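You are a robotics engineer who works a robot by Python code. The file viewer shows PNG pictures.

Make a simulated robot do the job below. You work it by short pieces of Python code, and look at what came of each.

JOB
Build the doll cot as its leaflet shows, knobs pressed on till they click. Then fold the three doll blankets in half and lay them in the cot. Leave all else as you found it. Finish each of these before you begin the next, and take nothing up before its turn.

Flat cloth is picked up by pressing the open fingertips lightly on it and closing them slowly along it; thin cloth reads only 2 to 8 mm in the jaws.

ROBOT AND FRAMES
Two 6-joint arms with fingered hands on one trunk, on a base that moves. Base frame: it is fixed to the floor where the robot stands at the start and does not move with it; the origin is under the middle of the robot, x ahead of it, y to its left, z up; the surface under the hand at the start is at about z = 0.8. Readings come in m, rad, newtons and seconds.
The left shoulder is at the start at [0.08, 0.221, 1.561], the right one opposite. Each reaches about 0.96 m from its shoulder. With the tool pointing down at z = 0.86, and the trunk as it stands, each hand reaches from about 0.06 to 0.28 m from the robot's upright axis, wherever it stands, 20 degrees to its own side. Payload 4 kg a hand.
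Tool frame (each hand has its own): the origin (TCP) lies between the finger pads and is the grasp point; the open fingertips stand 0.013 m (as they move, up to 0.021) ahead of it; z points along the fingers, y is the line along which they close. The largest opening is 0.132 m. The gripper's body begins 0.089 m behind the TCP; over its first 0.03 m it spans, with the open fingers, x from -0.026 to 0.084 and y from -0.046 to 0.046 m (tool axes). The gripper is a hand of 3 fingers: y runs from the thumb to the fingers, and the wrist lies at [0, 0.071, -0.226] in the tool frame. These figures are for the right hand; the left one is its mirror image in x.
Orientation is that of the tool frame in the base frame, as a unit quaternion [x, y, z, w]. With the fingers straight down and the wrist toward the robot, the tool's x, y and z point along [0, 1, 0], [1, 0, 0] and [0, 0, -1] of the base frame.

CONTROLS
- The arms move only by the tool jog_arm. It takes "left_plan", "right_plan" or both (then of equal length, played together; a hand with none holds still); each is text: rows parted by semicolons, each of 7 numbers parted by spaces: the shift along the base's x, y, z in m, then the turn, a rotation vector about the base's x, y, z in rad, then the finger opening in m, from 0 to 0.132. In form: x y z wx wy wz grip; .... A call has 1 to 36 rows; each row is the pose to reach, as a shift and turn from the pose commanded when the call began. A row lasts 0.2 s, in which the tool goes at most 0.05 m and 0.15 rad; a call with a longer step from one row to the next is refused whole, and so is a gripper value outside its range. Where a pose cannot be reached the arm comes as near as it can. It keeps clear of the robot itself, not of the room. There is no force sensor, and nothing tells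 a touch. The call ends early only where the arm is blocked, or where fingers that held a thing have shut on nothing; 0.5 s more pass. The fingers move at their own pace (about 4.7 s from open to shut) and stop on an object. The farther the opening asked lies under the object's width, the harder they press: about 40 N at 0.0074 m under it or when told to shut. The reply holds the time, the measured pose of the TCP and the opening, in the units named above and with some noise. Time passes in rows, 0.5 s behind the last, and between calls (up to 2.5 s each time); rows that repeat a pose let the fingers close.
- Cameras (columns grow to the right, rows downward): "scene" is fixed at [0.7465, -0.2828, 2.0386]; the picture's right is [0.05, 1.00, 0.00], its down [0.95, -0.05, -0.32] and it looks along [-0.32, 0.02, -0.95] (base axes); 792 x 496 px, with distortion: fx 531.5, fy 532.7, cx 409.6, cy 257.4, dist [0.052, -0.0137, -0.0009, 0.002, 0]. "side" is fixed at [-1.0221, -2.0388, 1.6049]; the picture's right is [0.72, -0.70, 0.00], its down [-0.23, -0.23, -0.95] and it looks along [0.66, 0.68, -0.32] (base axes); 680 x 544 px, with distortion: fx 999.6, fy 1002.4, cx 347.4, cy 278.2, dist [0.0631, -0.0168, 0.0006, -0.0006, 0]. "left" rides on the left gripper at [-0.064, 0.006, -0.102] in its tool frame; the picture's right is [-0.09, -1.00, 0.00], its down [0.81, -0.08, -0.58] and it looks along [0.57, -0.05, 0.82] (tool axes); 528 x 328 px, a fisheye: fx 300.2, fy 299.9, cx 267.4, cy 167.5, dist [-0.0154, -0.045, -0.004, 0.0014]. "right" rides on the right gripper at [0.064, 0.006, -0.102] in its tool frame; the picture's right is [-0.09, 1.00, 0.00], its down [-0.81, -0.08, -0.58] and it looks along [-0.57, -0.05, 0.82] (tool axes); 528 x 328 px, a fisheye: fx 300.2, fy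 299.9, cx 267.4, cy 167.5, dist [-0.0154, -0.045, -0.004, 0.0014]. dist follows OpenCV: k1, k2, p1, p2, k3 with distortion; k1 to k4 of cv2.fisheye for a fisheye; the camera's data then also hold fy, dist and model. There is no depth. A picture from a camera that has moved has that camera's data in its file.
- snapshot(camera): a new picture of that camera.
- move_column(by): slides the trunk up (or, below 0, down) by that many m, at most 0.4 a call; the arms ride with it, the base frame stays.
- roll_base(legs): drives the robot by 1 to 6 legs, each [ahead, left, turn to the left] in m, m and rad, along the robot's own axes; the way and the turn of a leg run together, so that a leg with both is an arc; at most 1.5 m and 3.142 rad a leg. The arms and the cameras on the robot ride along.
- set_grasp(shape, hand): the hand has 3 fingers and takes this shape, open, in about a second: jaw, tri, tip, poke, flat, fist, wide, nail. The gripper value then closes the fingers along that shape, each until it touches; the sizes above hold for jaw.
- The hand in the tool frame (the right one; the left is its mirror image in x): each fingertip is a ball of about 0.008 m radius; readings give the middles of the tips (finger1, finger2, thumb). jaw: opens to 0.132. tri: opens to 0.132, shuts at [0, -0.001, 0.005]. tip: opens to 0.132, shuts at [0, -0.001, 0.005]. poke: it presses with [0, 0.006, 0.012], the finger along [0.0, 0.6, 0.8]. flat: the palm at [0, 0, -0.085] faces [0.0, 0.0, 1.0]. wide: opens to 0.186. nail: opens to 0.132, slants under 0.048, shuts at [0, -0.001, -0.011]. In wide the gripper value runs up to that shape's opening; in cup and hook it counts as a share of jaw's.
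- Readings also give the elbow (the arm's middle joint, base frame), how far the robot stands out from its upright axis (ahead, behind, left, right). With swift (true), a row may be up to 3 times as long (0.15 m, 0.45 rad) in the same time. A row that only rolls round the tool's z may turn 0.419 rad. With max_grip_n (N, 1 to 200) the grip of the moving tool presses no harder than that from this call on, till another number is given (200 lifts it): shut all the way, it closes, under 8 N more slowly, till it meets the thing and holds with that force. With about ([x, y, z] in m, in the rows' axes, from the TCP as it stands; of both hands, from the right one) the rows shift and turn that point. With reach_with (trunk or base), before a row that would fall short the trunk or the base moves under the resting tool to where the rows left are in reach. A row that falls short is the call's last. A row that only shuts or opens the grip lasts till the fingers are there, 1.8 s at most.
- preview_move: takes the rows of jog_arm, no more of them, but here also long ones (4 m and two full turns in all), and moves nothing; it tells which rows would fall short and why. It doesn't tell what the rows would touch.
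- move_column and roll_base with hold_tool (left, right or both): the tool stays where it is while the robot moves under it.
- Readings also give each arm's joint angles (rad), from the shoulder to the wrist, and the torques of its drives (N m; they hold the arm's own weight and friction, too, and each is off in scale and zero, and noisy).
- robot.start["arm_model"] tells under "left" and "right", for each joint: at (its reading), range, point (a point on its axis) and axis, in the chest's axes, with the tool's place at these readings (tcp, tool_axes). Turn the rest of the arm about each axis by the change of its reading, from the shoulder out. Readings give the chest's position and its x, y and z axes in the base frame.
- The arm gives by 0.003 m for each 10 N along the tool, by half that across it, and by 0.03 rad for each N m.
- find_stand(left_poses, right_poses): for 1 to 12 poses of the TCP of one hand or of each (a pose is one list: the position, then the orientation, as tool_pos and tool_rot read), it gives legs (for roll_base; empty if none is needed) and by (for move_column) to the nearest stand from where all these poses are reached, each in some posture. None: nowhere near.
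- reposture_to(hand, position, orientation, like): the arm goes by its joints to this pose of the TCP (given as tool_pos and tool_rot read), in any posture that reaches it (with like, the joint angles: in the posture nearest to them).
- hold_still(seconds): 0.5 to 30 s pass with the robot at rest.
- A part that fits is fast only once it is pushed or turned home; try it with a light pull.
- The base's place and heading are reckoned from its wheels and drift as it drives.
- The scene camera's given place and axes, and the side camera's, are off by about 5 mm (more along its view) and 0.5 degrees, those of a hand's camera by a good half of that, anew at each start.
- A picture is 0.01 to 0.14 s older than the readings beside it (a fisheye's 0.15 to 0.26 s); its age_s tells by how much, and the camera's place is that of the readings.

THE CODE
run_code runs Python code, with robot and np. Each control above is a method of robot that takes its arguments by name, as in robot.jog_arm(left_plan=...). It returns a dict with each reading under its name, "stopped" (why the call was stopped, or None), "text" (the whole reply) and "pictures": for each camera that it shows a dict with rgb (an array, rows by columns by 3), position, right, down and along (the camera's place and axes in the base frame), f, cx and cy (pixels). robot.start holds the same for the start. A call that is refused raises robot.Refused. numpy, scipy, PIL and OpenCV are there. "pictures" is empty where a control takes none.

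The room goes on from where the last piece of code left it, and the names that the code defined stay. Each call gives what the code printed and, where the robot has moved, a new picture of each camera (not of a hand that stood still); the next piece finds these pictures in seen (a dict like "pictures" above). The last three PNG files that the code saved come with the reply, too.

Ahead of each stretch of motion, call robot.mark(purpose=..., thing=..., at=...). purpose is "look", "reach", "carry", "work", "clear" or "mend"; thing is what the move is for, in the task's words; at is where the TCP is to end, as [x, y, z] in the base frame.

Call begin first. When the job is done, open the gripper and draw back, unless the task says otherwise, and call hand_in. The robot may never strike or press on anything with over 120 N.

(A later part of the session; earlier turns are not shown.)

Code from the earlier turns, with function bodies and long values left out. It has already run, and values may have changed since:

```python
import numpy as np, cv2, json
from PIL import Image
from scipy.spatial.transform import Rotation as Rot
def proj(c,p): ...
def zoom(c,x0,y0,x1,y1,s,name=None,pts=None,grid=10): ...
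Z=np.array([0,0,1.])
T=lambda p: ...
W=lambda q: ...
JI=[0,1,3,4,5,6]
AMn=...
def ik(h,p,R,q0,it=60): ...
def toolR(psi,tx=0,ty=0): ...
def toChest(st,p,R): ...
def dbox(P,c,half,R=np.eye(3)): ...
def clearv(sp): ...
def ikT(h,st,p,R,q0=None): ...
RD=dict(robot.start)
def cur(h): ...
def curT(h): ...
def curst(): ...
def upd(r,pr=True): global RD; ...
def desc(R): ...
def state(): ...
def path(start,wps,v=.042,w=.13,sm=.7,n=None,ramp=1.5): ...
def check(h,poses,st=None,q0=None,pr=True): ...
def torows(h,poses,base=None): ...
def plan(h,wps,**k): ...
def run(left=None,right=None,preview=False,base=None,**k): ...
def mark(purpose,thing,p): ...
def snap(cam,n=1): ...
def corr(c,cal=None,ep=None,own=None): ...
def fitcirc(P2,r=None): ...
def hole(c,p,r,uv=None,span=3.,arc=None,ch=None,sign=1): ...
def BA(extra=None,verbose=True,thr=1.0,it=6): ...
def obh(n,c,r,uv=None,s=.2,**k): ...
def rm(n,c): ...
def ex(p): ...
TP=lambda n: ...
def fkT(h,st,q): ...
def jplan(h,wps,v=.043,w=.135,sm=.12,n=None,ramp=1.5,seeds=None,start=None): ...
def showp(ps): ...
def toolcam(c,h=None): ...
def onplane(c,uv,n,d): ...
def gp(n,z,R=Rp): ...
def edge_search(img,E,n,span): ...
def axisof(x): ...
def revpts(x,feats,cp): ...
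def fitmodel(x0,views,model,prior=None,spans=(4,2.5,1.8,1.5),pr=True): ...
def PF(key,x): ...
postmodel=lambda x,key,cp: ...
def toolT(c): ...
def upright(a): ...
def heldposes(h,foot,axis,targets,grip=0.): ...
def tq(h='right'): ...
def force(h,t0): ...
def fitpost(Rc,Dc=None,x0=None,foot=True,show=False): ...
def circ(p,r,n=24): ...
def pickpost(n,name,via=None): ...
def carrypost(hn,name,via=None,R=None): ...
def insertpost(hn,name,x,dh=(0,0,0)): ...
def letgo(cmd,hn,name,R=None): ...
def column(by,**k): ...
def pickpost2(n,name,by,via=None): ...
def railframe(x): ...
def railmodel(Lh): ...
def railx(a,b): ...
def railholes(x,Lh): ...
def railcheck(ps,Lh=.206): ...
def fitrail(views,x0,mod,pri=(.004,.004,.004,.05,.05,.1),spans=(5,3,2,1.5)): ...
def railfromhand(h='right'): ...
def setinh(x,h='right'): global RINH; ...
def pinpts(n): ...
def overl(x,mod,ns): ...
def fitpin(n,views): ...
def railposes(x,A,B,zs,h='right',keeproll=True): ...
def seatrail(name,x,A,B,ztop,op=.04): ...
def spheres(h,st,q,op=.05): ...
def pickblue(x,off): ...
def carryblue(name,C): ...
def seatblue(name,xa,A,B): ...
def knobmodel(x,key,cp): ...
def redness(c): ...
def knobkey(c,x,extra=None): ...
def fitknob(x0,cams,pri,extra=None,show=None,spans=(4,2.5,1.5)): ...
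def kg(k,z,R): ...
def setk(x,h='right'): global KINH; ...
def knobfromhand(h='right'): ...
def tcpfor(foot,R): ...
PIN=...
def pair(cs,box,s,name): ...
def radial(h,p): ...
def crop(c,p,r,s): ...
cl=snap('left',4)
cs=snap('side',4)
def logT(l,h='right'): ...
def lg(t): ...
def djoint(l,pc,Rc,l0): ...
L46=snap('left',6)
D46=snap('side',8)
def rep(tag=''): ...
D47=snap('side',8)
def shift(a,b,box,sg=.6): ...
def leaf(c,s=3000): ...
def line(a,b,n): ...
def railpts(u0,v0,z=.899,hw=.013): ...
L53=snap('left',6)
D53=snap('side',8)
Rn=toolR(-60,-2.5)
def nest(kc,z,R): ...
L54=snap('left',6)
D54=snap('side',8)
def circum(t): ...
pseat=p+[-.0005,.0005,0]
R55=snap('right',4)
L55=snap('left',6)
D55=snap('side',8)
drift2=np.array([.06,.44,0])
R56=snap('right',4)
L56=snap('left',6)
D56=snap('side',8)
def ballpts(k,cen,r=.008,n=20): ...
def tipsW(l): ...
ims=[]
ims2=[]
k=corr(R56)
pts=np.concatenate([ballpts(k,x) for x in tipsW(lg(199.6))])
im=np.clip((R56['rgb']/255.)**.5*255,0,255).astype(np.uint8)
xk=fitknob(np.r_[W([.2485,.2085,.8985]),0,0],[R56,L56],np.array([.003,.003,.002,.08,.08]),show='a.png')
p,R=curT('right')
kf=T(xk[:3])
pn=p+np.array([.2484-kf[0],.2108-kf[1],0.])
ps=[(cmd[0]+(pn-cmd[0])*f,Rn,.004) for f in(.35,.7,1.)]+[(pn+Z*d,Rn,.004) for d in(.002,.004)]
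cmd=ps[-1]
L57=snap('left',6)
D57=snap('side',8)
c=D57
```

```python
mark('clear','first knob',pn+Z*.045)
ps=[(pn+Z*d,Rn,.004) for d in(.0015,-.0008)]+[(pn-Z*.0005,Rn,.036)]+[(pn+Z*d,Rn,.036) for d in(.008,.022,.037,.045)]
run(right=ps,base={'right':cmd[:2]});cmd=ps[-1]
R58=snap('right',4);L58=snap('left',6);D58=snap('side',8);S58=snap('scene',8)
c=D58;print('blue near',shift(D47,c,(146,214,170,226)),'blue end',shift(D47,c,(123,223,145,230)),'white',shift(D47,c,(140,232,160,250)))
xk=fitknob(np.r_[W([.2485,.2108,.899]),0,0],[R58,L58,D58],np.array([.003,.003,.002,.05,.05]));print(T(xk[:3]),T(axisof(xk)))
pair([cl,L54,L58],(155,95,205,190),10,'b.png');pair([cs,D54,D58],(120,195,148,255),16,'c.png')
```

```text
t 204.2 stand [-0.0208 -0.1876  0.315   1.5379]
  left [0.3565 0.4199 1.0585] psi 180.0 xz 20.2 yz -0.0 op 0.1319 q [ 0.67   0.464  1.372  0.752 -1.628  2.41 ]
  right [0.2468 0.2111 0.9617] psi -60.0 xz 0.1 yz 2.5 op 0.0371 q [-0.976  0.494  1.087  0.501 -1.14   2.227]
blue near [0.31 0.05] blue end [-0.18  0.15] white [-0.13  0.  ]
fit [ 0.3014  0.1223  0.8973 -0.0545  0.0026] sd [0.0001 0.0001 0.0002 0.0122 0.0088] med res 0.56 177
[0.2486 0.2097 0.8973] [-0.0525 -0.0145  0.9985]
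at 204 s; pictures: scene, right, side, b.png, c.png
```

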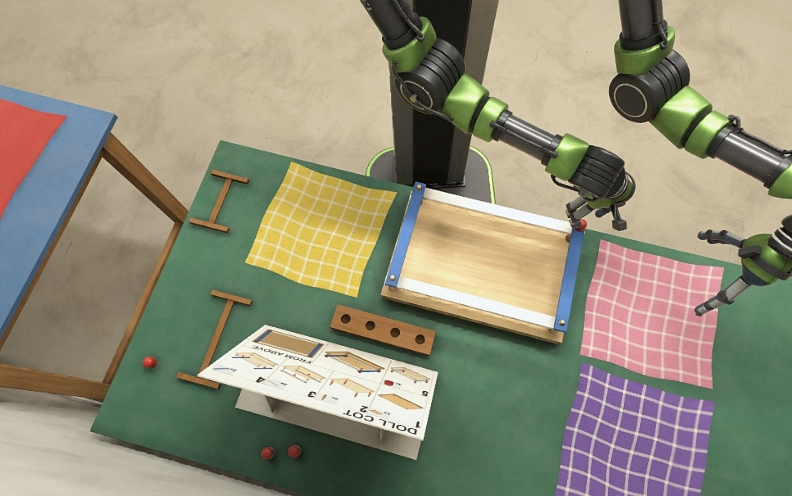

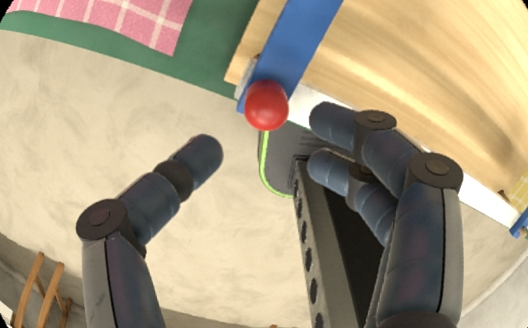

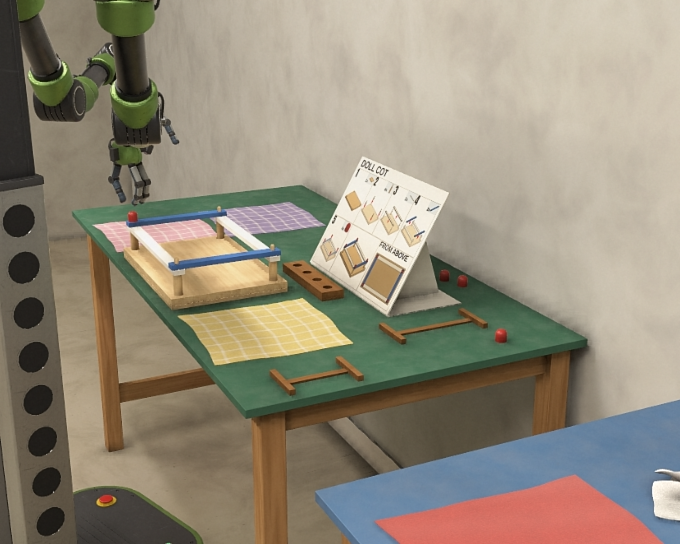

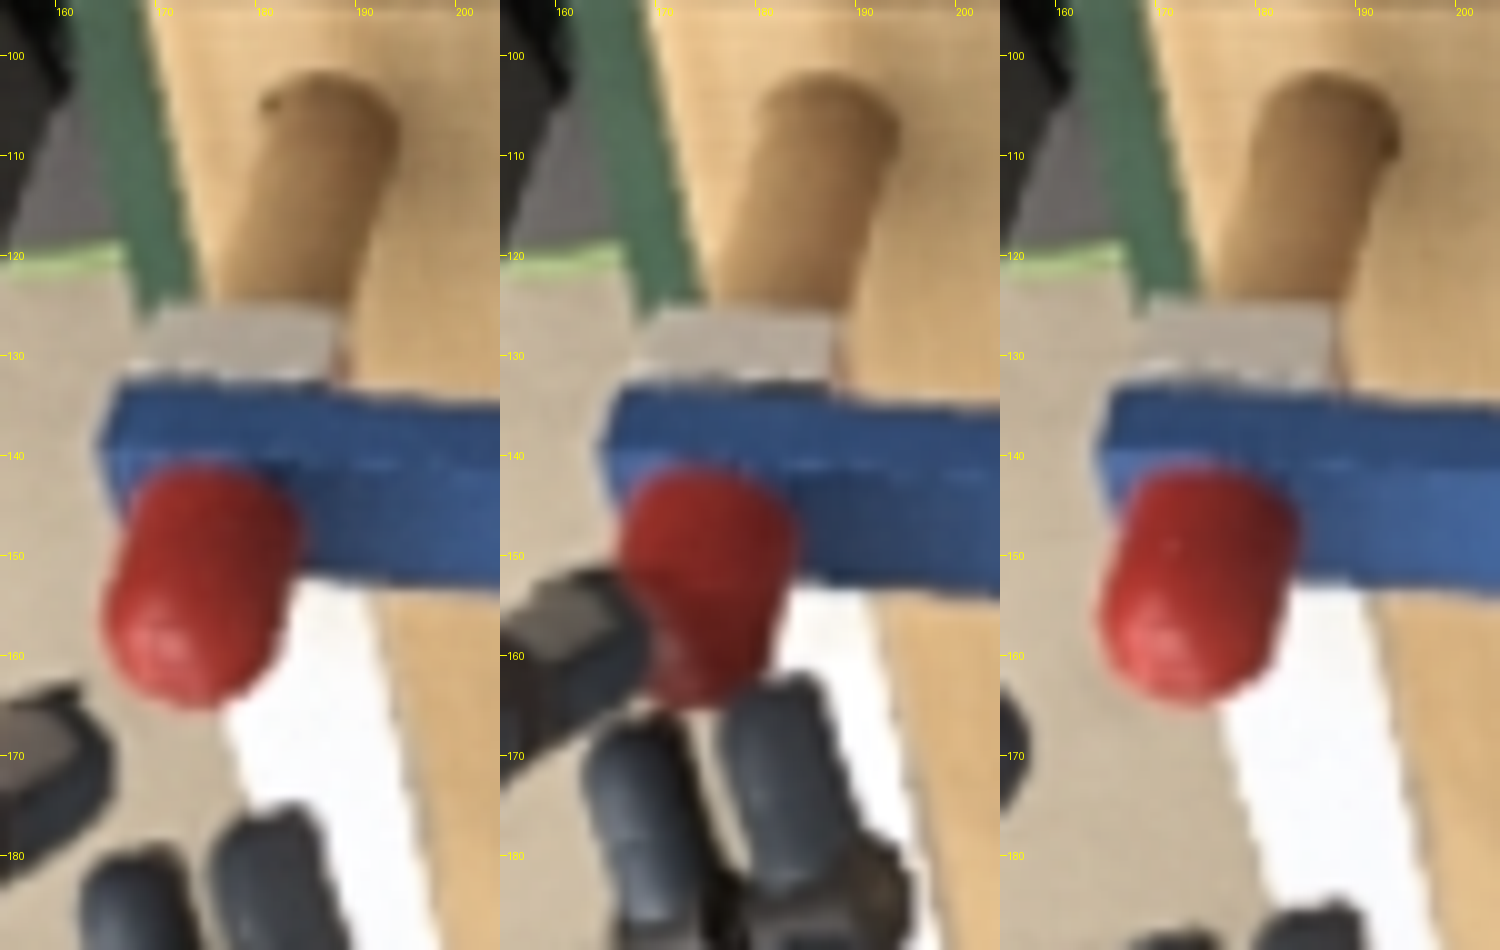

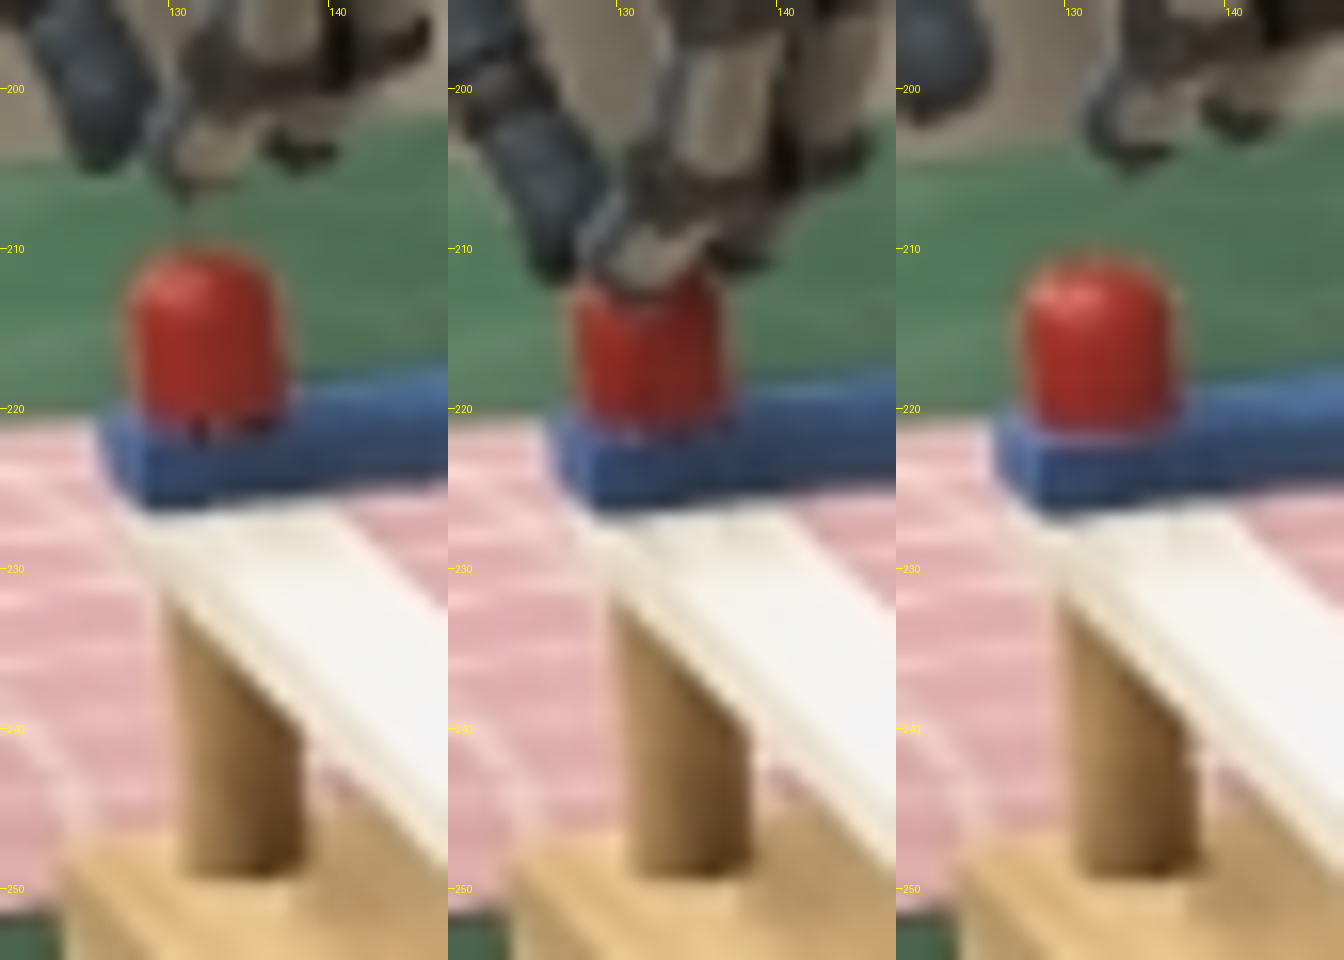

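```python
K2=np.array([.789,-.661,.8165]);st=curst()
def tiltR(psi,dirdeg,ang):
    "tool y at psi, then the fingers lean by ang (deg) so that they point toward dirdeg"
    d=np.array([np.cos(np.radians(dirdeg)),np.sin(np.radians(dirdeg)),0]);return Rot.from_rotvec(np.cross(-Z,d)*np.radians(ang)).as_matrix()@toolR(psi,-4)
rk=np.degrees(np.arctan2(*radial('right',K2)[0][1::-1]));r4=np.degrees(np.arctan2(*radial('right',PIN['H4'])[0][1::-1]));print(rk,r4,radial('right',K2)[1],radial('right',PIN['H4'])[1])
for ch in(1.33,1.36,1.39,1.42):
    s=st.copy();s[3]=ch
    for rel in(-180,-150,-120):
        o=[]
        for ang in(0,6,12,18):
            sc,q,e=ikT('right',s,K2,tiltR(rk+rel,rk,ang));o.append('%5.2f'%sc)
        for ang in(0,12):
            sc,q,e=ikT('right',s,PIN['H4']+[0,0,.01],tiltR(r4+rel,r4,ang));o.append('%5.2f(q4 %.2f q5 %.2f)'%(sc,q[3],q[5]))
        print(ch,rel,o)
```

```text
-23.35519437278096 58.275662178426046 0.7302855387835212 0.6843418493998464
1.33 -180 ['-13.23', '-13.05', '-13.04', '-13.04', '-13.02(q4 1.07 q5 -1.23)', '-13.01(q4 1.31 q5 -1.10)']
1.33 -150 ['-11.78', ' 0.06', ' 0.44', ' 0.60', ' 0.43(q4 1.03 q5 -1.30)', ' 0.47(q4 1.27 q5 -1.18)']
1.33 -120 ['-13.54', '-11.73', ' 0.08', ' 0.43', ' 0.54(q4 0.87 q5 -1.47)', ' 0.61(q4 1.17 q5 -1.40)']
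1.36 -180 ['-13.80', '-13.06', '-13.03', '-13.02', '-13.02(q4 1.01 q5 -1.15)', '-13.00(q4 1.25 q5 -1.02)']
1.36 -150 ['-13.02', '-11.27', ' 0.21', ' 0.45', ' 0.45(q4 0.96 q5 -1.23)', ' 0.50(q4 1.22 q5 -1.11)']
1.36 -120 ['-14.64', '-12.94', '-11.27', ' 0.20', ' 0.57(q4 0.79 q5 -1.40)', ' 0.67(q4 1.11 q5 -1.33)']
1.39 -180 ['-14.32', '-13.58', '-12.95', '-12.97', '-13.02(q4 0.94 q5 -1.07)', '-13.00(q4 1.19 q5 -0.94)']
1.39 -150 ['-14.30', '-12.76', '-11.41', ' 0.19', ' 0.48(q4 0.88 q5 -1.15)', ' 0.53(q4 1.15 q5 -1.04)']
1.39 -120 ['-15.28', '-13.37', '-12.67', '-11.24', ' 0.47(q4 0.69 q5 -1.32)', ' 0.74(q4 1.04 q5 -1.27)']
1.42 -180 ['-15.38', '-14.26', '-13.53', '-12.18', '-13.02(q4 0.84 q5 -0.98)', '-12.99(q4 1.11 q5 -0.86)']
1.42 -150 ['-15.10', '-14.33', '-13.05', '-11.64', ' 0.52(q4 0.78 q5 -1.06)', ' 0.57(q4 1.07 q5 -0.96)']
1.42 -120 ['-17.05', '-15.24', '-13.78', '-12.49', ' 0.31(q4 0.53 q5 -1.22)', ' 0.73(q4 0.95 q5 -1.20)']
at 204 s; pictures: none, as the robot has not moved
```

```python
def cotclear(sp,n=21):
    P=sp[:-n,:3];r=sp[:-n,3]
    return (dbox(P,np.array([.364,.02,.86]),np.array([.131,.205,.065]))-r).min()
def check(h,poses,st=None,q0=None,pr=True):
    st=curst() if st is None else st;q=np.array(RD[h+'_joint angles']) if q0 is None else q0;rg=AMn[h]['rg'];worst=[9,9,0,0,9];wi=0
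    for i,(p,R,g) in enumerate(poses):
        qn,e=ik(h,*toChest(st,p,R),q);dq=np.abs(qn-q).max();q=qn
        m=np.minimum(q-rg[:,0],rg[:,1]-q)[JI];m[2]=min(m[2],q[3]-.22)
        sp=spheres(h,st,q,max(g,.03));c=clearv(sp).min()
        if m.min()<worst[0]: wj=int(m.argmin());wr=i
        if c<worst[1]: wi=i
        worst=[min(worst[0],m.min()),min(worst[1],c),max(worst[2],e),max(worst[3],dq),min(worst[4],cotclear(sp))]
    if pr: print(h,'rows',len(poses),'joint margin %.2f (j%d row %d) clearance %.3f (row %d) ikerr %.4f maxdq %.2f arm-cot %.3f'%(worst[0],wj+1,wr,worst[1],wi,*worst[2:]),'end',q[JI].round(2))
    return q
pl,Rl=curT('left')
for ch in(1.29,1.32,1.35,1.38):
    s=st.copy();s[3]=ch
    q,e=ik('left',*toChest(s,pl,Rl),RD['left_joint angles']);print(ch,'left',q[JI].round(2),round(e,4))
    for psi in(-92,-75):
        sc,q,e=ikT('right',s,PIN['H4']+[0,0,.01],toolR(psi,-3));sp=spheres('right',s,q);print('  H4',psi,q[JI].round(2),'cot %.3f leaf %.3f'%(cotclear(sp),clearv(sp).min()))
    for psi in(-173,-180,170):
      for ang in(0,6,12):
        sc,q,e=ikT('right',s,K2,tiltR(psi,rk,ang));sp=spheres('right',s,q)
        if e<1e-3: print('  K2',psi,ang,q[JI].round(2),'leaf %.3f'%(clearv(sp).min()))
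print(AMn['right']['rg'])
```

```text
1.29 left [ 0.66  0.75  1.65  0.86 -2.01  2.84] 0.0055
  H4 -92 [-0.66  0.82  1.11  0.34 -1.38  2.61] cot 0.073 leaf 0.198
  H4 -75 [-0.64  0.86  1.04  0.49 -1.47  2.32] cot 0.073 leaf 0.198
  K2 -173 6 [ 0.76  0.91  0.63  0.41 -0.92  2.41] leaf 0.093
  K2 -173 12 [ 0.77  0.79  0.83  0.43 -0.9   2.39] leaf 0.092
  K2 -180 6 [ 0.76  0.89  0.66  0.33 -0.89  2.57] leaf 0.093
  K2 -180 12 [ 0.76  0.77  0.85  0.34 -0.87  2.55] leaf 0.092
  K2 170 0 [ 0.74  1.06  0.34  0.21 -0.8   2.79] leaf 0.093
  K2 170 6 [ 0.74  0.87  0.7   0.2  -0.86  2.81] leaf 0.093
  K2 170 12 [ 0.74  0.76  0.87  0.21 -0.82  2.8 ] leaf 0.092
1.32 left [ 0.66  0.7   1.64  0.84 -1.99  2.79] 0.0
  H4 -92 [-0.66  0.8   1.07  0.34 -1.31  2.59] cot 0.073 leaf 0.198
  H4 -75 [-0.64  0.84  0.99  0.49 -1.4   2.28] cot 0.073 leaf 0.198
  K2 -173 6 [ 0.76  0.96  0.43  0.47 -0.8   2.33] leaf 0.093
  K2 -173 12 [ 0.77  0.8   0.71  0.47 -0.81  2.33] leaf 0.092
  K2 -180 6 [ 0.76  0.93  0.49  0.37 -0.77  2.51] leaf 0.093
  K2 -180 12 [ 0.76  0.79  0.73  0.38 -0.77  2.5 ] leaf 0.092
  K2 170 6 [ 0.74  0.9   0.54  0.22 -0.74  2.77] leaf 0.093
  K2 170 12 [ 0.74  0.77  0.76  0.23 -0.73  2.77] leaf 0.092
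1.35 left [ 0.66  0.65  1.63  0.82 -1.94  2.74] 0.0
  H4 -92 [-0.66  0.78  1.01  0.35 -1.24  2.56] cot 0.073 leaf 0.198
  H4 -75 [-0.64  0.83  0.92  0.5  -1.34  2.25] cot 0.073 leaf 0.198
  K2 -173 12 [ 0.77  0.85  0.53  0.53 -0.69  2.24] leaf 0.092
  K2 -180 12 [ 0.76  0.83  0.57  0.43 -0.66  2.43] leaf 0.092
  K2 170 12 [ 0.74  0.81  0.61  0.26 -0.61  2.72] leaf 0.092
1.38 left [ 0.66  0.61  1.6   0.8  -1.9   2.69] 0.0
  H4 -92 [-0.66  0.78  0.93  0.36 -1.17  2.53] cot 0.073 leaf 0.198
  H4 -75 [-0.64  0.82  0.84  0.51 -1.26  2.21] cot 0.073 leaf 0.198
  K2 170 12 [ 0.74  0.96  0.21  0.41 -0.38  2.55] leaf 0.092
[[-1.8675  1.8675]
 [-1.1519  2.1642]
 [ 0.      0.    ]
 [ 0.0349  2.5656]
 [-2.8623  2.8623]
 [-2.0071  2.0071]
 [-3.002   3.002 ]]
at 204 s; pictures: none, as the robot has not moved
```

```python
CH=1.278;dz=st[3]-CH;s2=st.copy();s2[3]=CH
for psi in(180,175,170,-175):
    for ang in(0,2,4):
        sc,q,e=ikT('right',s2,K2,tiltR(psi,rk,ang));print(psi,ang,q[JI].round(2),round(e,4))
print(desc(Rl))
def withxz(psi,xz,yz=0):
    R=toolR(psi,-yz,xz)
    return R if R[2,0]*xz>=0 else toolR(psi,-yz,-xz)
for pL,psi,xz in(([.356,.42,1.03],180,20),([.40,.43,1.03],180,20),([.42,.43,1.03],-170,20),([.42,.43,1.03],-160,25),([.40,.42,1.02],-170,28)):
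    q,e=ik('left',*toChest(s2,np.array(pL),withxz(psi,xz)),RD['left_joint angles']);print(pL,psi,xz,q[JI].round(2),round(e,4))
```

```text
180 0 [ 0.75  1.06  0.37  0.33 -0.88  2.56] 0.0
180 2 [ 0.76  0.98  0.53  0.32 -0.92  2.58] 0.0
180 4 [ 0.76  0.92  0.63  0.32 -0.93  2.58] 0.0
175 0 [ 0.75  1.04  0.42  0.26 -0.88  2.69] 0.0
175 2 [ 0.75  0.96  0.56  0.26 -0.91  2.7 ] 0.0
175 4 [ 0.75  0.91  0.66  0.26 -0.92  2.7 ] 0.0
170 0 [ 0.74  1.02  0.46  0.19 -0.87  2.81] 0.0
170 2 [ 0.74  0.95  0.58  0.19 -0.9   2.82] 0.0
170 4 [ 0.74  0.9   0.67  0.19 -0.9   2.82] 0.0
-175 0 [ 0.76  1.12  0.26  0.4  -0.86  2.42] 0.0
-175 2 [ 0.76  1.    0.49  0.38 -0.94  2.46] 0.0
-175 4 [ 0.76  0.94  0.61  0.38 -0.95  2.47] 0.0
psi 180.0 xz 20.2 yz -0.0
[0.356, 0.42, 1.03] 180 20 [ 0.66  0.72  1.65  0.84 -2.    2.81] 0.0
[0.4, 0.43, 1.03] 180 20 [ 0.61  0.8   1.5   0.79 -1.92  2.78] 0.0
[0.42, 0.43, 1.03] -170 20 [ 0.58  0.78  1.53  0.7  -1.83  2.9 ] 0.0
[0.42, 0.43, 1.03] -160 25 [ 0.61  0.75  1.56  0.68 -1.78  3.  ] 0.0136
[0.4, 0.42, 1.02] -170 28 [ 0.64  0.75  1.52  0.82 -1.85  2.96] 0.0
at 204 s; pictures: none, as the robot has not moved
```

```python
Rk=tiltR(177,rk,2);k=np.array([.789,-.6595,0]);hov=kg(k,.872,Rk)+[-.004,.002,0]
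mark('reach','second knob',kg(k,.8165,Rk))
pr_=jplan('right',[(np.array([.50,-.22,1.07]),toolR(-120,-3),.038),(hov+Z*dz,Rk,.038)])
pl_=plan('left',[(np.array([.41,.43,1.04+dz]),Rl,.132)],n=len(pr_)-6)
q=check('right',pr_);ql=check('left',pl_)
print(np.array([p[0] for p in pr_])[::3])
for f in(.25,.5,.75,1):
    s=st.copy();s[3]-=dz*f;print(clearv(spheres('right',s,q)).min(),clearv(spheres('left',s,ql,.132)).min(),cotclear(spheres('left',s,ql,.132),1))
run(right=pr_,left=pl_,preview=True)
```

```text
right rows 28 joint margin 0.28 (j6 row 27) clearance 0.011 (row 21) ikerr 0.0000 maxdq 0.10 arm-cot 0.115 end [ 0.75  0.93  0.8   0.25 -1.11  2.72]
left rows 22 joint margin 0.09 (j5 row 21) clearance 0.319 (row 0) ikerr 0.0000 maxdq 0.02 arm-cot 0.262 end [ 0.59  0.83  1.47  0.79 -1.92  2.79]
[[ 0.2591  0.2053  0.9635]
 [ 0.3613  0.138   0.9815]
 [ 0.4411  0.0461  1.0033]
 [ 0.491  -0.0639  1.0291]
 [ 0.5055 -0.183   1.0592]
 [ 0.589  -0.2637  1.0623]
 [ 0.6818 -0.3451  1.0657]
 [ 0.7475 -0.4486  1.0814]
 [ 0.7818 -0.5647  1.1068]
 [ 0.786  -0.6576  1.1319]]
0.12530222492031917 0.39115139160723245 0.27373005870384637
0.12530222492031917 0.32617639160723244 0.21057833654066554
0.12530222492031917 0.26120139160723244 0.1485717689778693
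0.12530222492031917 0.19622639160723243 0.08918508553801635
every row is in reach
at 204 s; pictures: scene, side
```

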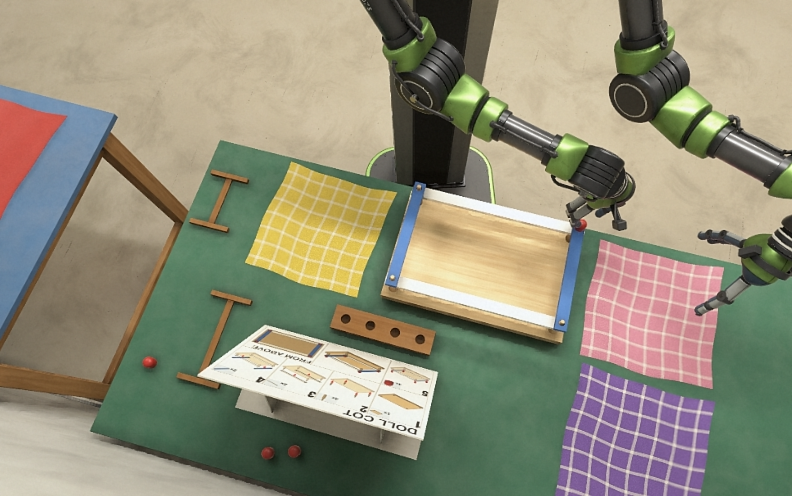

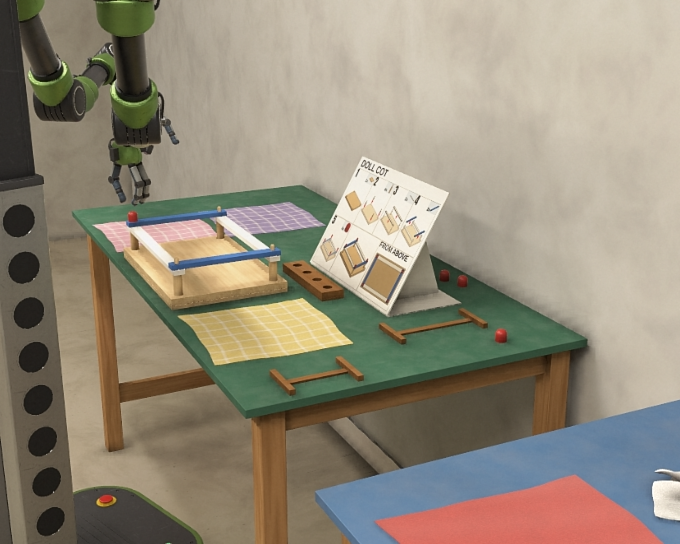

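```python
pr_=plan('right',[(np.array([.52,-.21,1.06]),toolR(-122,-3),.038),(hov+Z*dz,Rk,.038)])
pl_=plan('left',[(np.array([.41,.43,1.04+dz]),Rl,.132)],n=len(pr_)-6)
q=check('right',pr_);ql=check('left',pl_)
cl_=min(clearv(spheres('right',st,ik('right',*toChest(st,p,R),q)[0])).min() for p,R,g in pr_[14:]);print(cl_)
assert cl_>.04
run(right=pr_,left=pl_)
column(CH-curst()[3])
R59=snap('right',4);L59=snap('left',4);D59=snap('side',6);S59=snap('scene',6)
xk=fitknob(np.r_[W(k+[0,0,.797]),0,0],[R59],np.array([.006,.006,.0005,.003,.003]),show='a.png',spans=(8,4,2));print(T(xk[:3]))
Image.fromarray(L59['rgb']).resize((1056,656),Image.BICUBIC).save('b.png')
```

```text
right rows 27 joint margin 0.28 (j6 row 26) clearance 0.086 (row 20) ikerr 0.0000 maxdq 0.20 arm-cot 0.116 end [ 0.75  0.93  0.8   0.25 -1.11  2.72]
left rows 21 joint margin 0.09 (j5 row 20) clearance 0.319 (row 0) ikerr 0.0000 maxdq 0.02 arm-cot 0.262 end [ 0.59  0.83  1.47  0.79 -1.92  2.79]
0.08047371546236226
t 211.5 stand [-0.0183 -0.1907  0.315   1.5379]
  left [0.4101 0.429  1.2997] psi 180.0 xz 20.2 yz -0.0 op 0.1319 q [ 0.607  0.826  1.48   0.803 -1.929  2.787]
  right [ 0.7857 -0.657   1.1314] psi 176.9 xz 0.6 yz 2.2 op 0.0383 q [ 0.747  0.892  0.876  0.243 -1.148  2.731]
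t 215.1 stand [-0.0189 -0.1909  0.315   1.2785]
  left [0.41   0.4296 1.0414] psi 179.9 xz 20.0 yz -0.0 op 0.1319 q [ 0.607  0.829  1.477  0.803 -1.927  2.787]
  right [ 0.7855 -0.6566  0.8731] psi 176.8 xz 0.6 yz 2.1 op 0.0383 q [ 0.745  0.892  0.878  0.243 -1.15   2.733]
fit [ 0.5475 -0.8745  0.7981  0.0002 -0.0012] sd [0.0001 0.0002 0.0005 0.0029 0.0037] med res 0.38 63
[ 0.7917 -0.6616  0.7981]
at 215 s; pictures: scene, right, left, side, a.png, b.png
```

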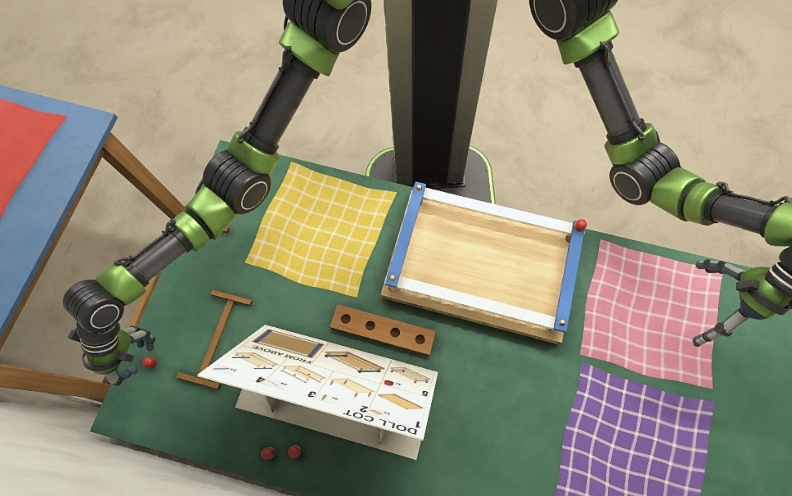

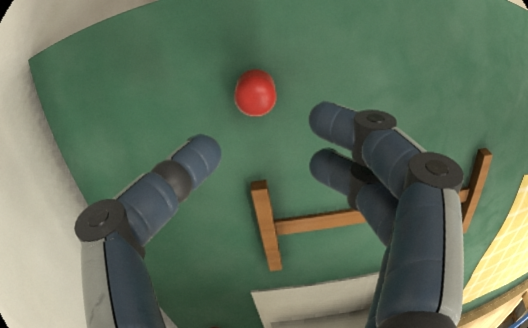

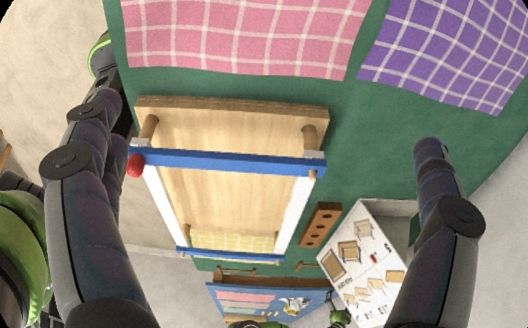

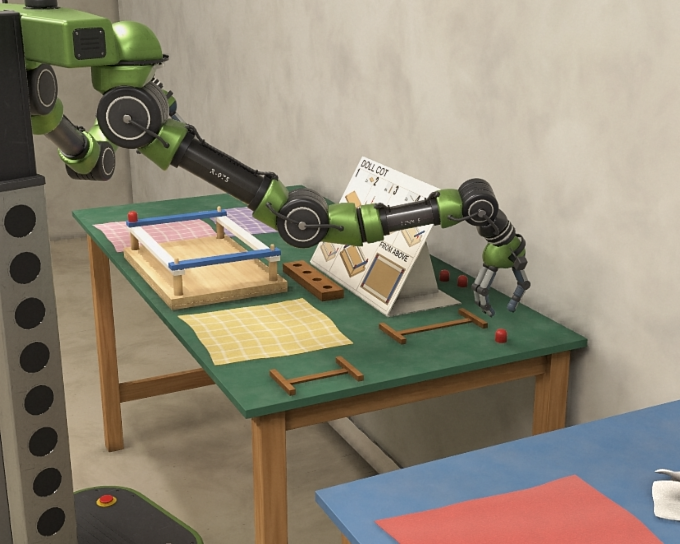

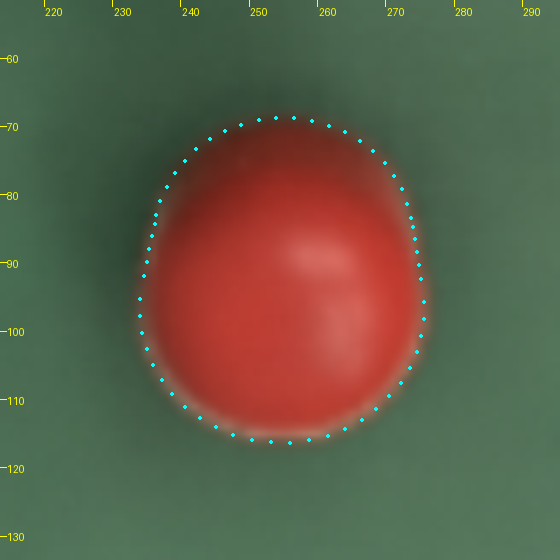

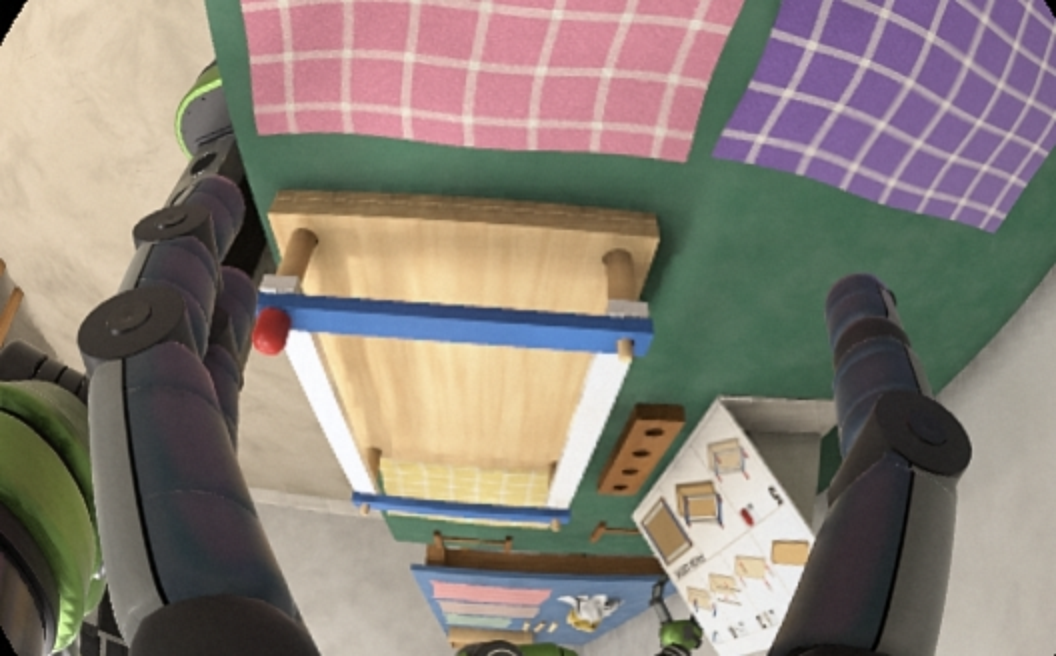

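```python
k=np.array([.7916,-.6613,0]);g=kg(k,.8170,Rk)
ps=plan('right',[(g+[0,0,.025],Rk,.038),(g,Rk,.038)],v=.016,sm=.3)+[(g,Rk,0.),(g,Rk,0.)]
check('right',ps)
run(right=ps,max_grip_n=15);print(RD['right_fingertips'])
R60=snap('right',4);D60=snap('side',6)
xk2=fitknob(xk,[R60],np.array([.002,.002,.002,.1,.1]),show='a.png',spans=(6,4,2));print(T(xk2[:3]),T(axisof(xk2)));setk(xk2)
pair([D59,D60],(475,300,530,355),14,'b.png')
```

```text
right rows 8 joint margin 0.28 (j6 row 0) clearance 0.094 (row 5) ikerr 0.0000 maxdq 0.07 arm-cot 0.286 end [ 0.75  0.97  0.55  0.28 -0.91  2.66]
t 218.3 stand [-0.0191 -0.1909  0.315   1.2786]
  left [0.41   0.4295 1.0403] psi 179.9 xz 20.0 yz -0.0 op 0.1319 q [ 0.607  0.827  1.477  0.801 -1.925  2.786]
  right [ 0.7929 -0.6616  0.8163] psi 176.9 xz 0.6 yz 2.2 op 0.0182 q [ 0.747  0.946  0.609  0.276 -0.942  2.669]
[[0.0122, 0.0141, 0.0049], [-0.0121, 0.0148, 0.0053], [0.0004, -0.0169, 0.0037]]
fit [ 0.5504 -0.8752  0.7984 -0.0428  0.0246] sd [0.0002 0.0002 0.0006 0.0135 0.0271] med res 0.54 53
[ 0.7947 -0.6614  0.7984] [-0.0483  0.0101  0.9988]
knob in hand [-0.0004 -0.0025  0.0178] [ 0.0025  0.0871 -0.9962]
at 218 s; pictures: scene, right, side, a.png, b.png
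```

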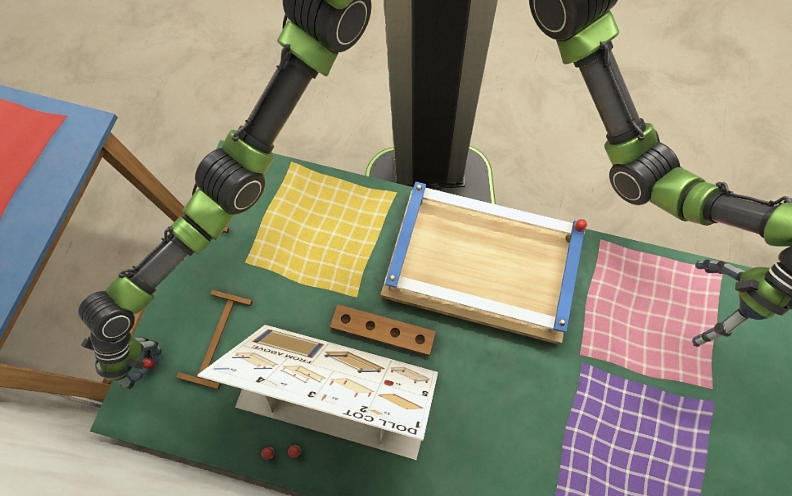

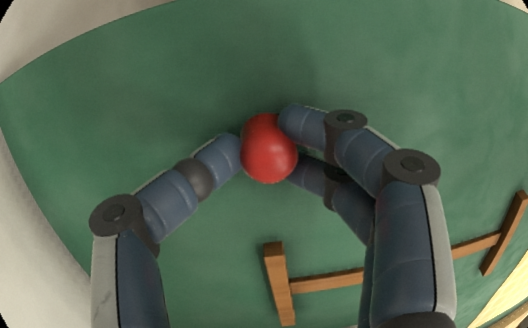

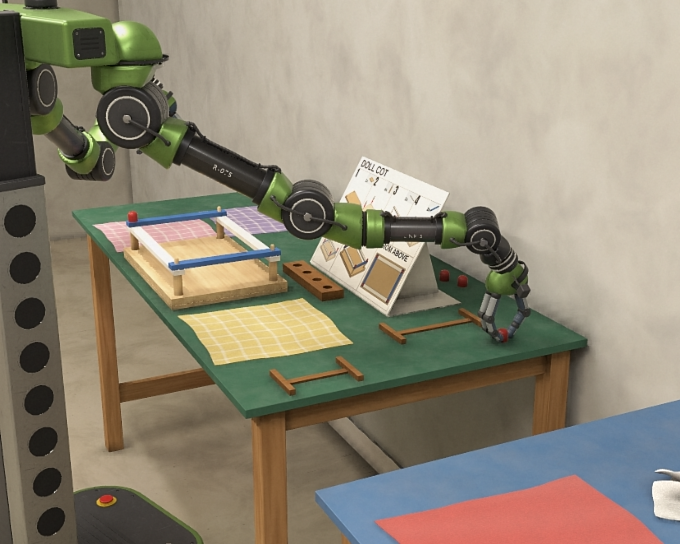

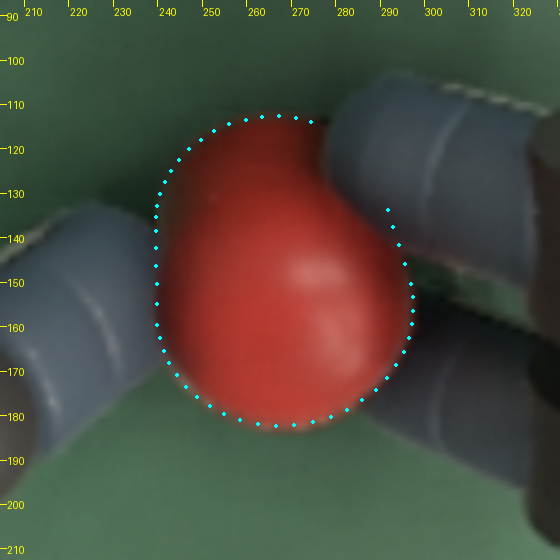

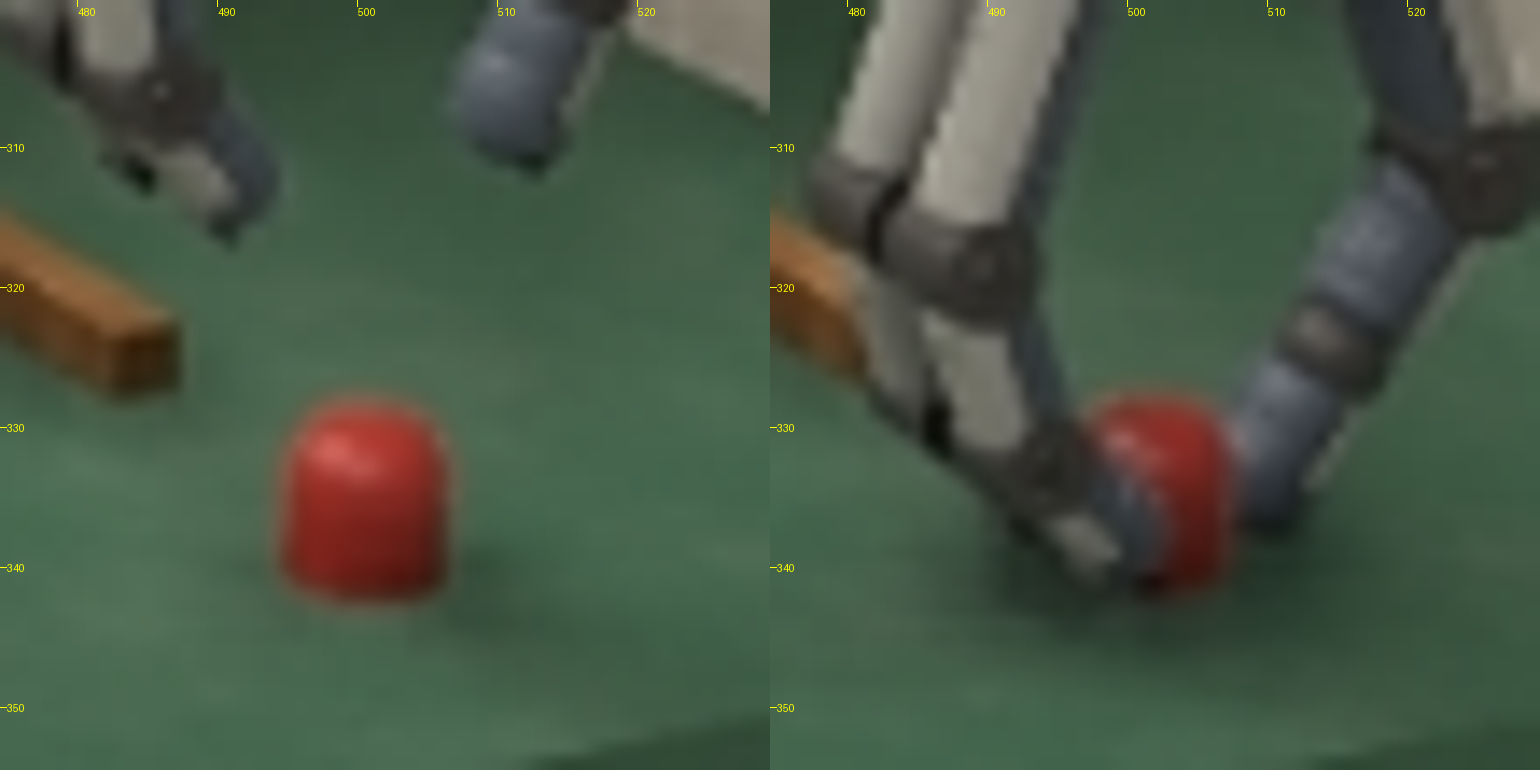

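```python
def pinview(n,cams,name):
    ims=[]
    for c in cams:
        kk=corr(c);P=np.r_[circ(W(PIN[n]),.0035,10),circ(W(PIN[n]-[0,0,.012]),.005,10)];E=proj(kk,P);m=E.mean(0).round().astype(int);r=int(max(9,np.abs(E-m).max()*1.9))
        ims.append(zoom(kk,m[0]-r,m[1]-r,m[0]+r,m[1]+r,270/r,pts=E))
    o=Image.new('RGB',(540*len(ims),540))
    for i,im in enumerate(ims): o.paste(im,(540*i,0))
    o.save(name)
pinview('H4',[L59,D59,S59],'a.png');pinview('H4',[L58,D58,S58],'b.png')
Rh=toolR(-92,-5);tg=tcpfor(PIN['H4']+[0,0,.012],Rh);p0,R0_=curT('right')
def tl(psi,p,ang): return tiltR(psi,np.degrees(np.arctan2(*radial('right',p)[0][1::-1])),ang)
for ang in(0,10,18):
    a=np.array([.70,-.60,.88]);b=np.array([.56,-.45,.94]);c_=np.array([.535,-.20,.965]);d=np.array([.50,.08,.965])
    ps=plan('right',[(p0+[-.005,0,.03],R0_,0.),(a,tl(180,a,0),0.),(b,tl(-165,b,ang),0.),(c_,tl(-132,c_,ang),0.),(d,tl(-103,d,ang/2),0.),(tg+[0,-.02,.017],Rh,0.),(tg,Rh,0.)],sm=.7);check('right',ps)
```

```text
right rows 27 joint margin 0.08 (j5 row 14) clearance 0.069 (row 10) ikerr 0.0000 maxdq 0.28 arm-cot 0.003 end [-0.67  0.88  1.1   0.31 -1.45  2.64]
right rows 27 joint margin 0.20 (j6 row 17) clearance 0.062 (row 10) ikerr 0.0000 maxdq 0.28 arm-cot -0.001 end [-0.67  0.88  1.1   0.31 -1.45  2.64]
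right rows 27 joint margin 0.18 (j3 row 12) clearance 0.053 (row 11) ikerr 0.0000 maxdq 0.28 arm-cot -0.006 end [-0.67  0.88  1.1   0.31 -1.45  2.64]
at 218 s; pictures: a.png, b.png
```

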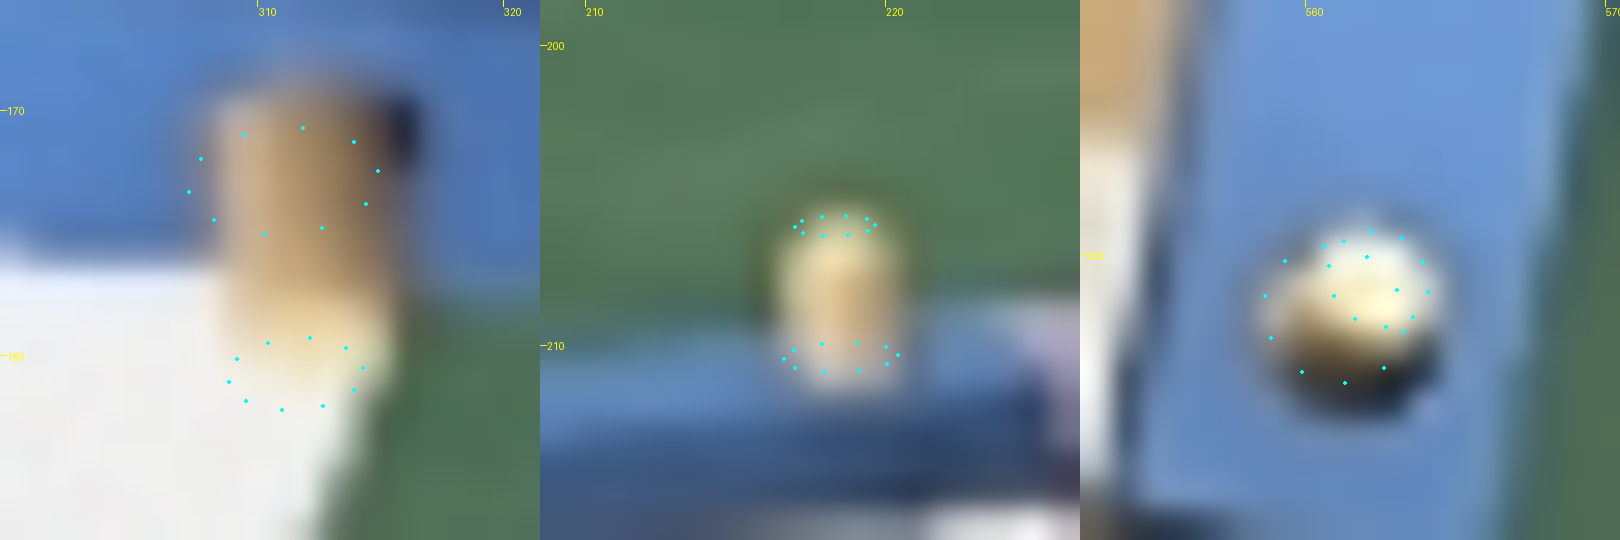

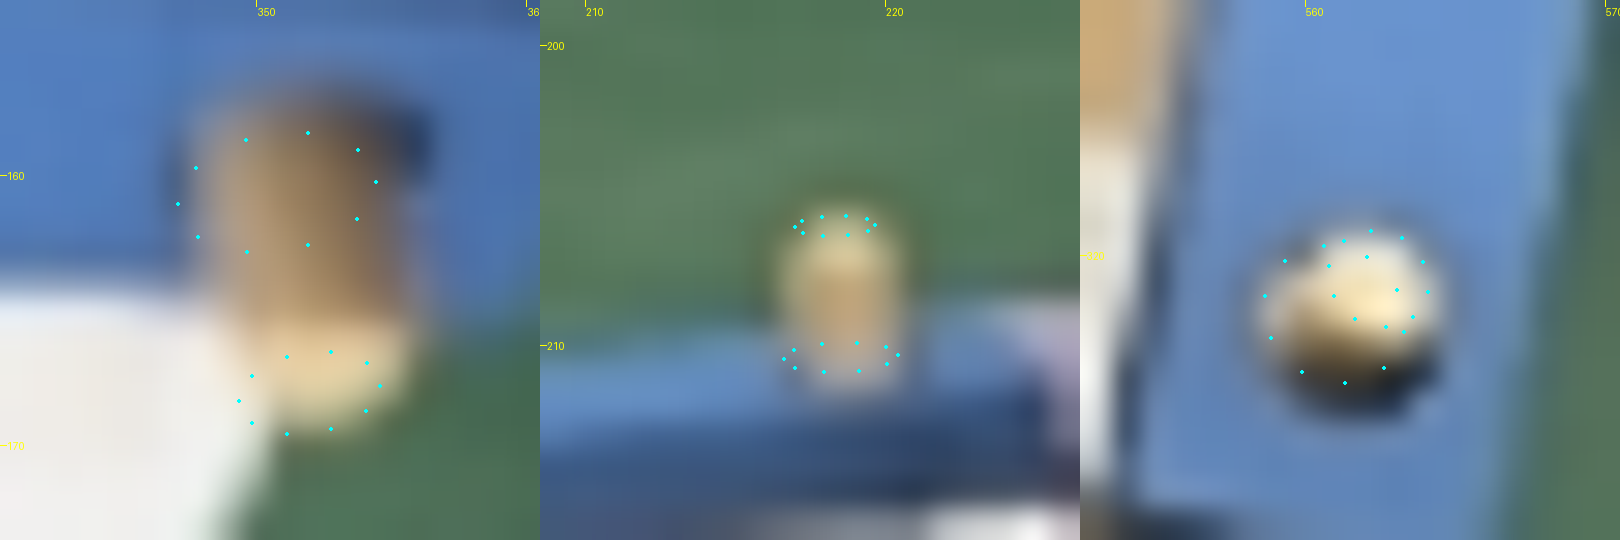

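```python
PIN['H4']=np.array([.4792,.2108,.911]);tg=tcpfor(PIN['H4']+[0,0,.012],Rh)
mark('carry','second knob',tg-[0,0,.024])
column(.09)
p0,R0_=curT('right')
ps=plan('right',[(np.array([.565,-.46,.955]),toolR(-165,-5),0.),(np.array([.525,-.20,.972]),toolR(-130,-5),0.),(np.array([.50,.08,.968]),toolR(-102,-5),0.),(tg+[0,-.02,.017],Rh,0.),(tg,Rh,0.)],sm=.7);q=check('right',ps)
st=curst();qq=np.array(RD['right_joint angles']);m=9
for p,R,g in ps:
    qq,e=ik('right',*toChest(st,p,R),qq);sp=spheres('right',st,qq);m=min(m,clearv(sp).min(),cotclear(sp))
assert m>.04,m
run(right=ps);print(RD['right_fingertips'])
R61=snap('right',4);L61=snap('left',4);D61=snap('side',6);S61=snap('scene',4)
x0=knobfromhand();xk=fitknob(x0,[R61,L61],np.array([.002,.002,.001,.06,.06]),show='a.png',spans=(4,2.5,1.5));print(T(xk[:3]),T(axisof(xk)));setk(xk)
pinview('H4',[R61,L61,D61],'b.png')
```

```text
t 219.9 stand [-0.0191 -0.1909  0.315   1.3682]
  left [0.4101 0.4291 1.13  ] psi 179.9 xz 20.0 yz -0.0 op 0.1319 q [ 0.607  0.827  1.478  0.801 -1.925  2.786]
  right [ 0.7926 -0.6611  0.9048] psi 176.9 xz 0.6 yz 2.2 op 0.0176 q [ 0.747  0.946  0.606  0.276 -0.941  2.667]
right rows 26 joint margin 0.24 (j6 row 16) clearance 0.071 (row 9) ikerr 0.0000 maxdq 0.32 arm-cot 0.072 end [-0.67  0.82  0.95  0.33 -1.25  2.57]
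t 225.9 stand [-0.0197 -0.1878  0.315   1.3682]
  left [0.4095 0.4309 1.1294] psi 180.0 xz 20.2 yz -0.0 op 0.1319 q [ 0.606  0.827  1.482  0.801 -1.929  2.789]
  right [0.4792 0.2109 0.9422] psi -91.8 xz 0.1 yz 4.7 op 0.0176 q [-0.672  0.808  0.986  0.321 -1.264  2.574]
[[0.0122, 0.0141, 0.0049], [-0.0121, 0.0148, 0.0053], [0.0004, -0.0169, 0.0037]]
fit [ 0.5206  0.0514  0.9224 -0.0427  0.0245] sd [0.0001 0.0001 0.0002 0.0138 0.0105] med res 0.35 85
[0.479  0.2103 0.9224] [-0.0481  0.01    0.9988]
knob in hand [-0.0002 -0.0011  0.0198] [-0.046   0.0742 -0.9962]
at 226 s; pictures: scene, right, left, side, a.png, b.png
```

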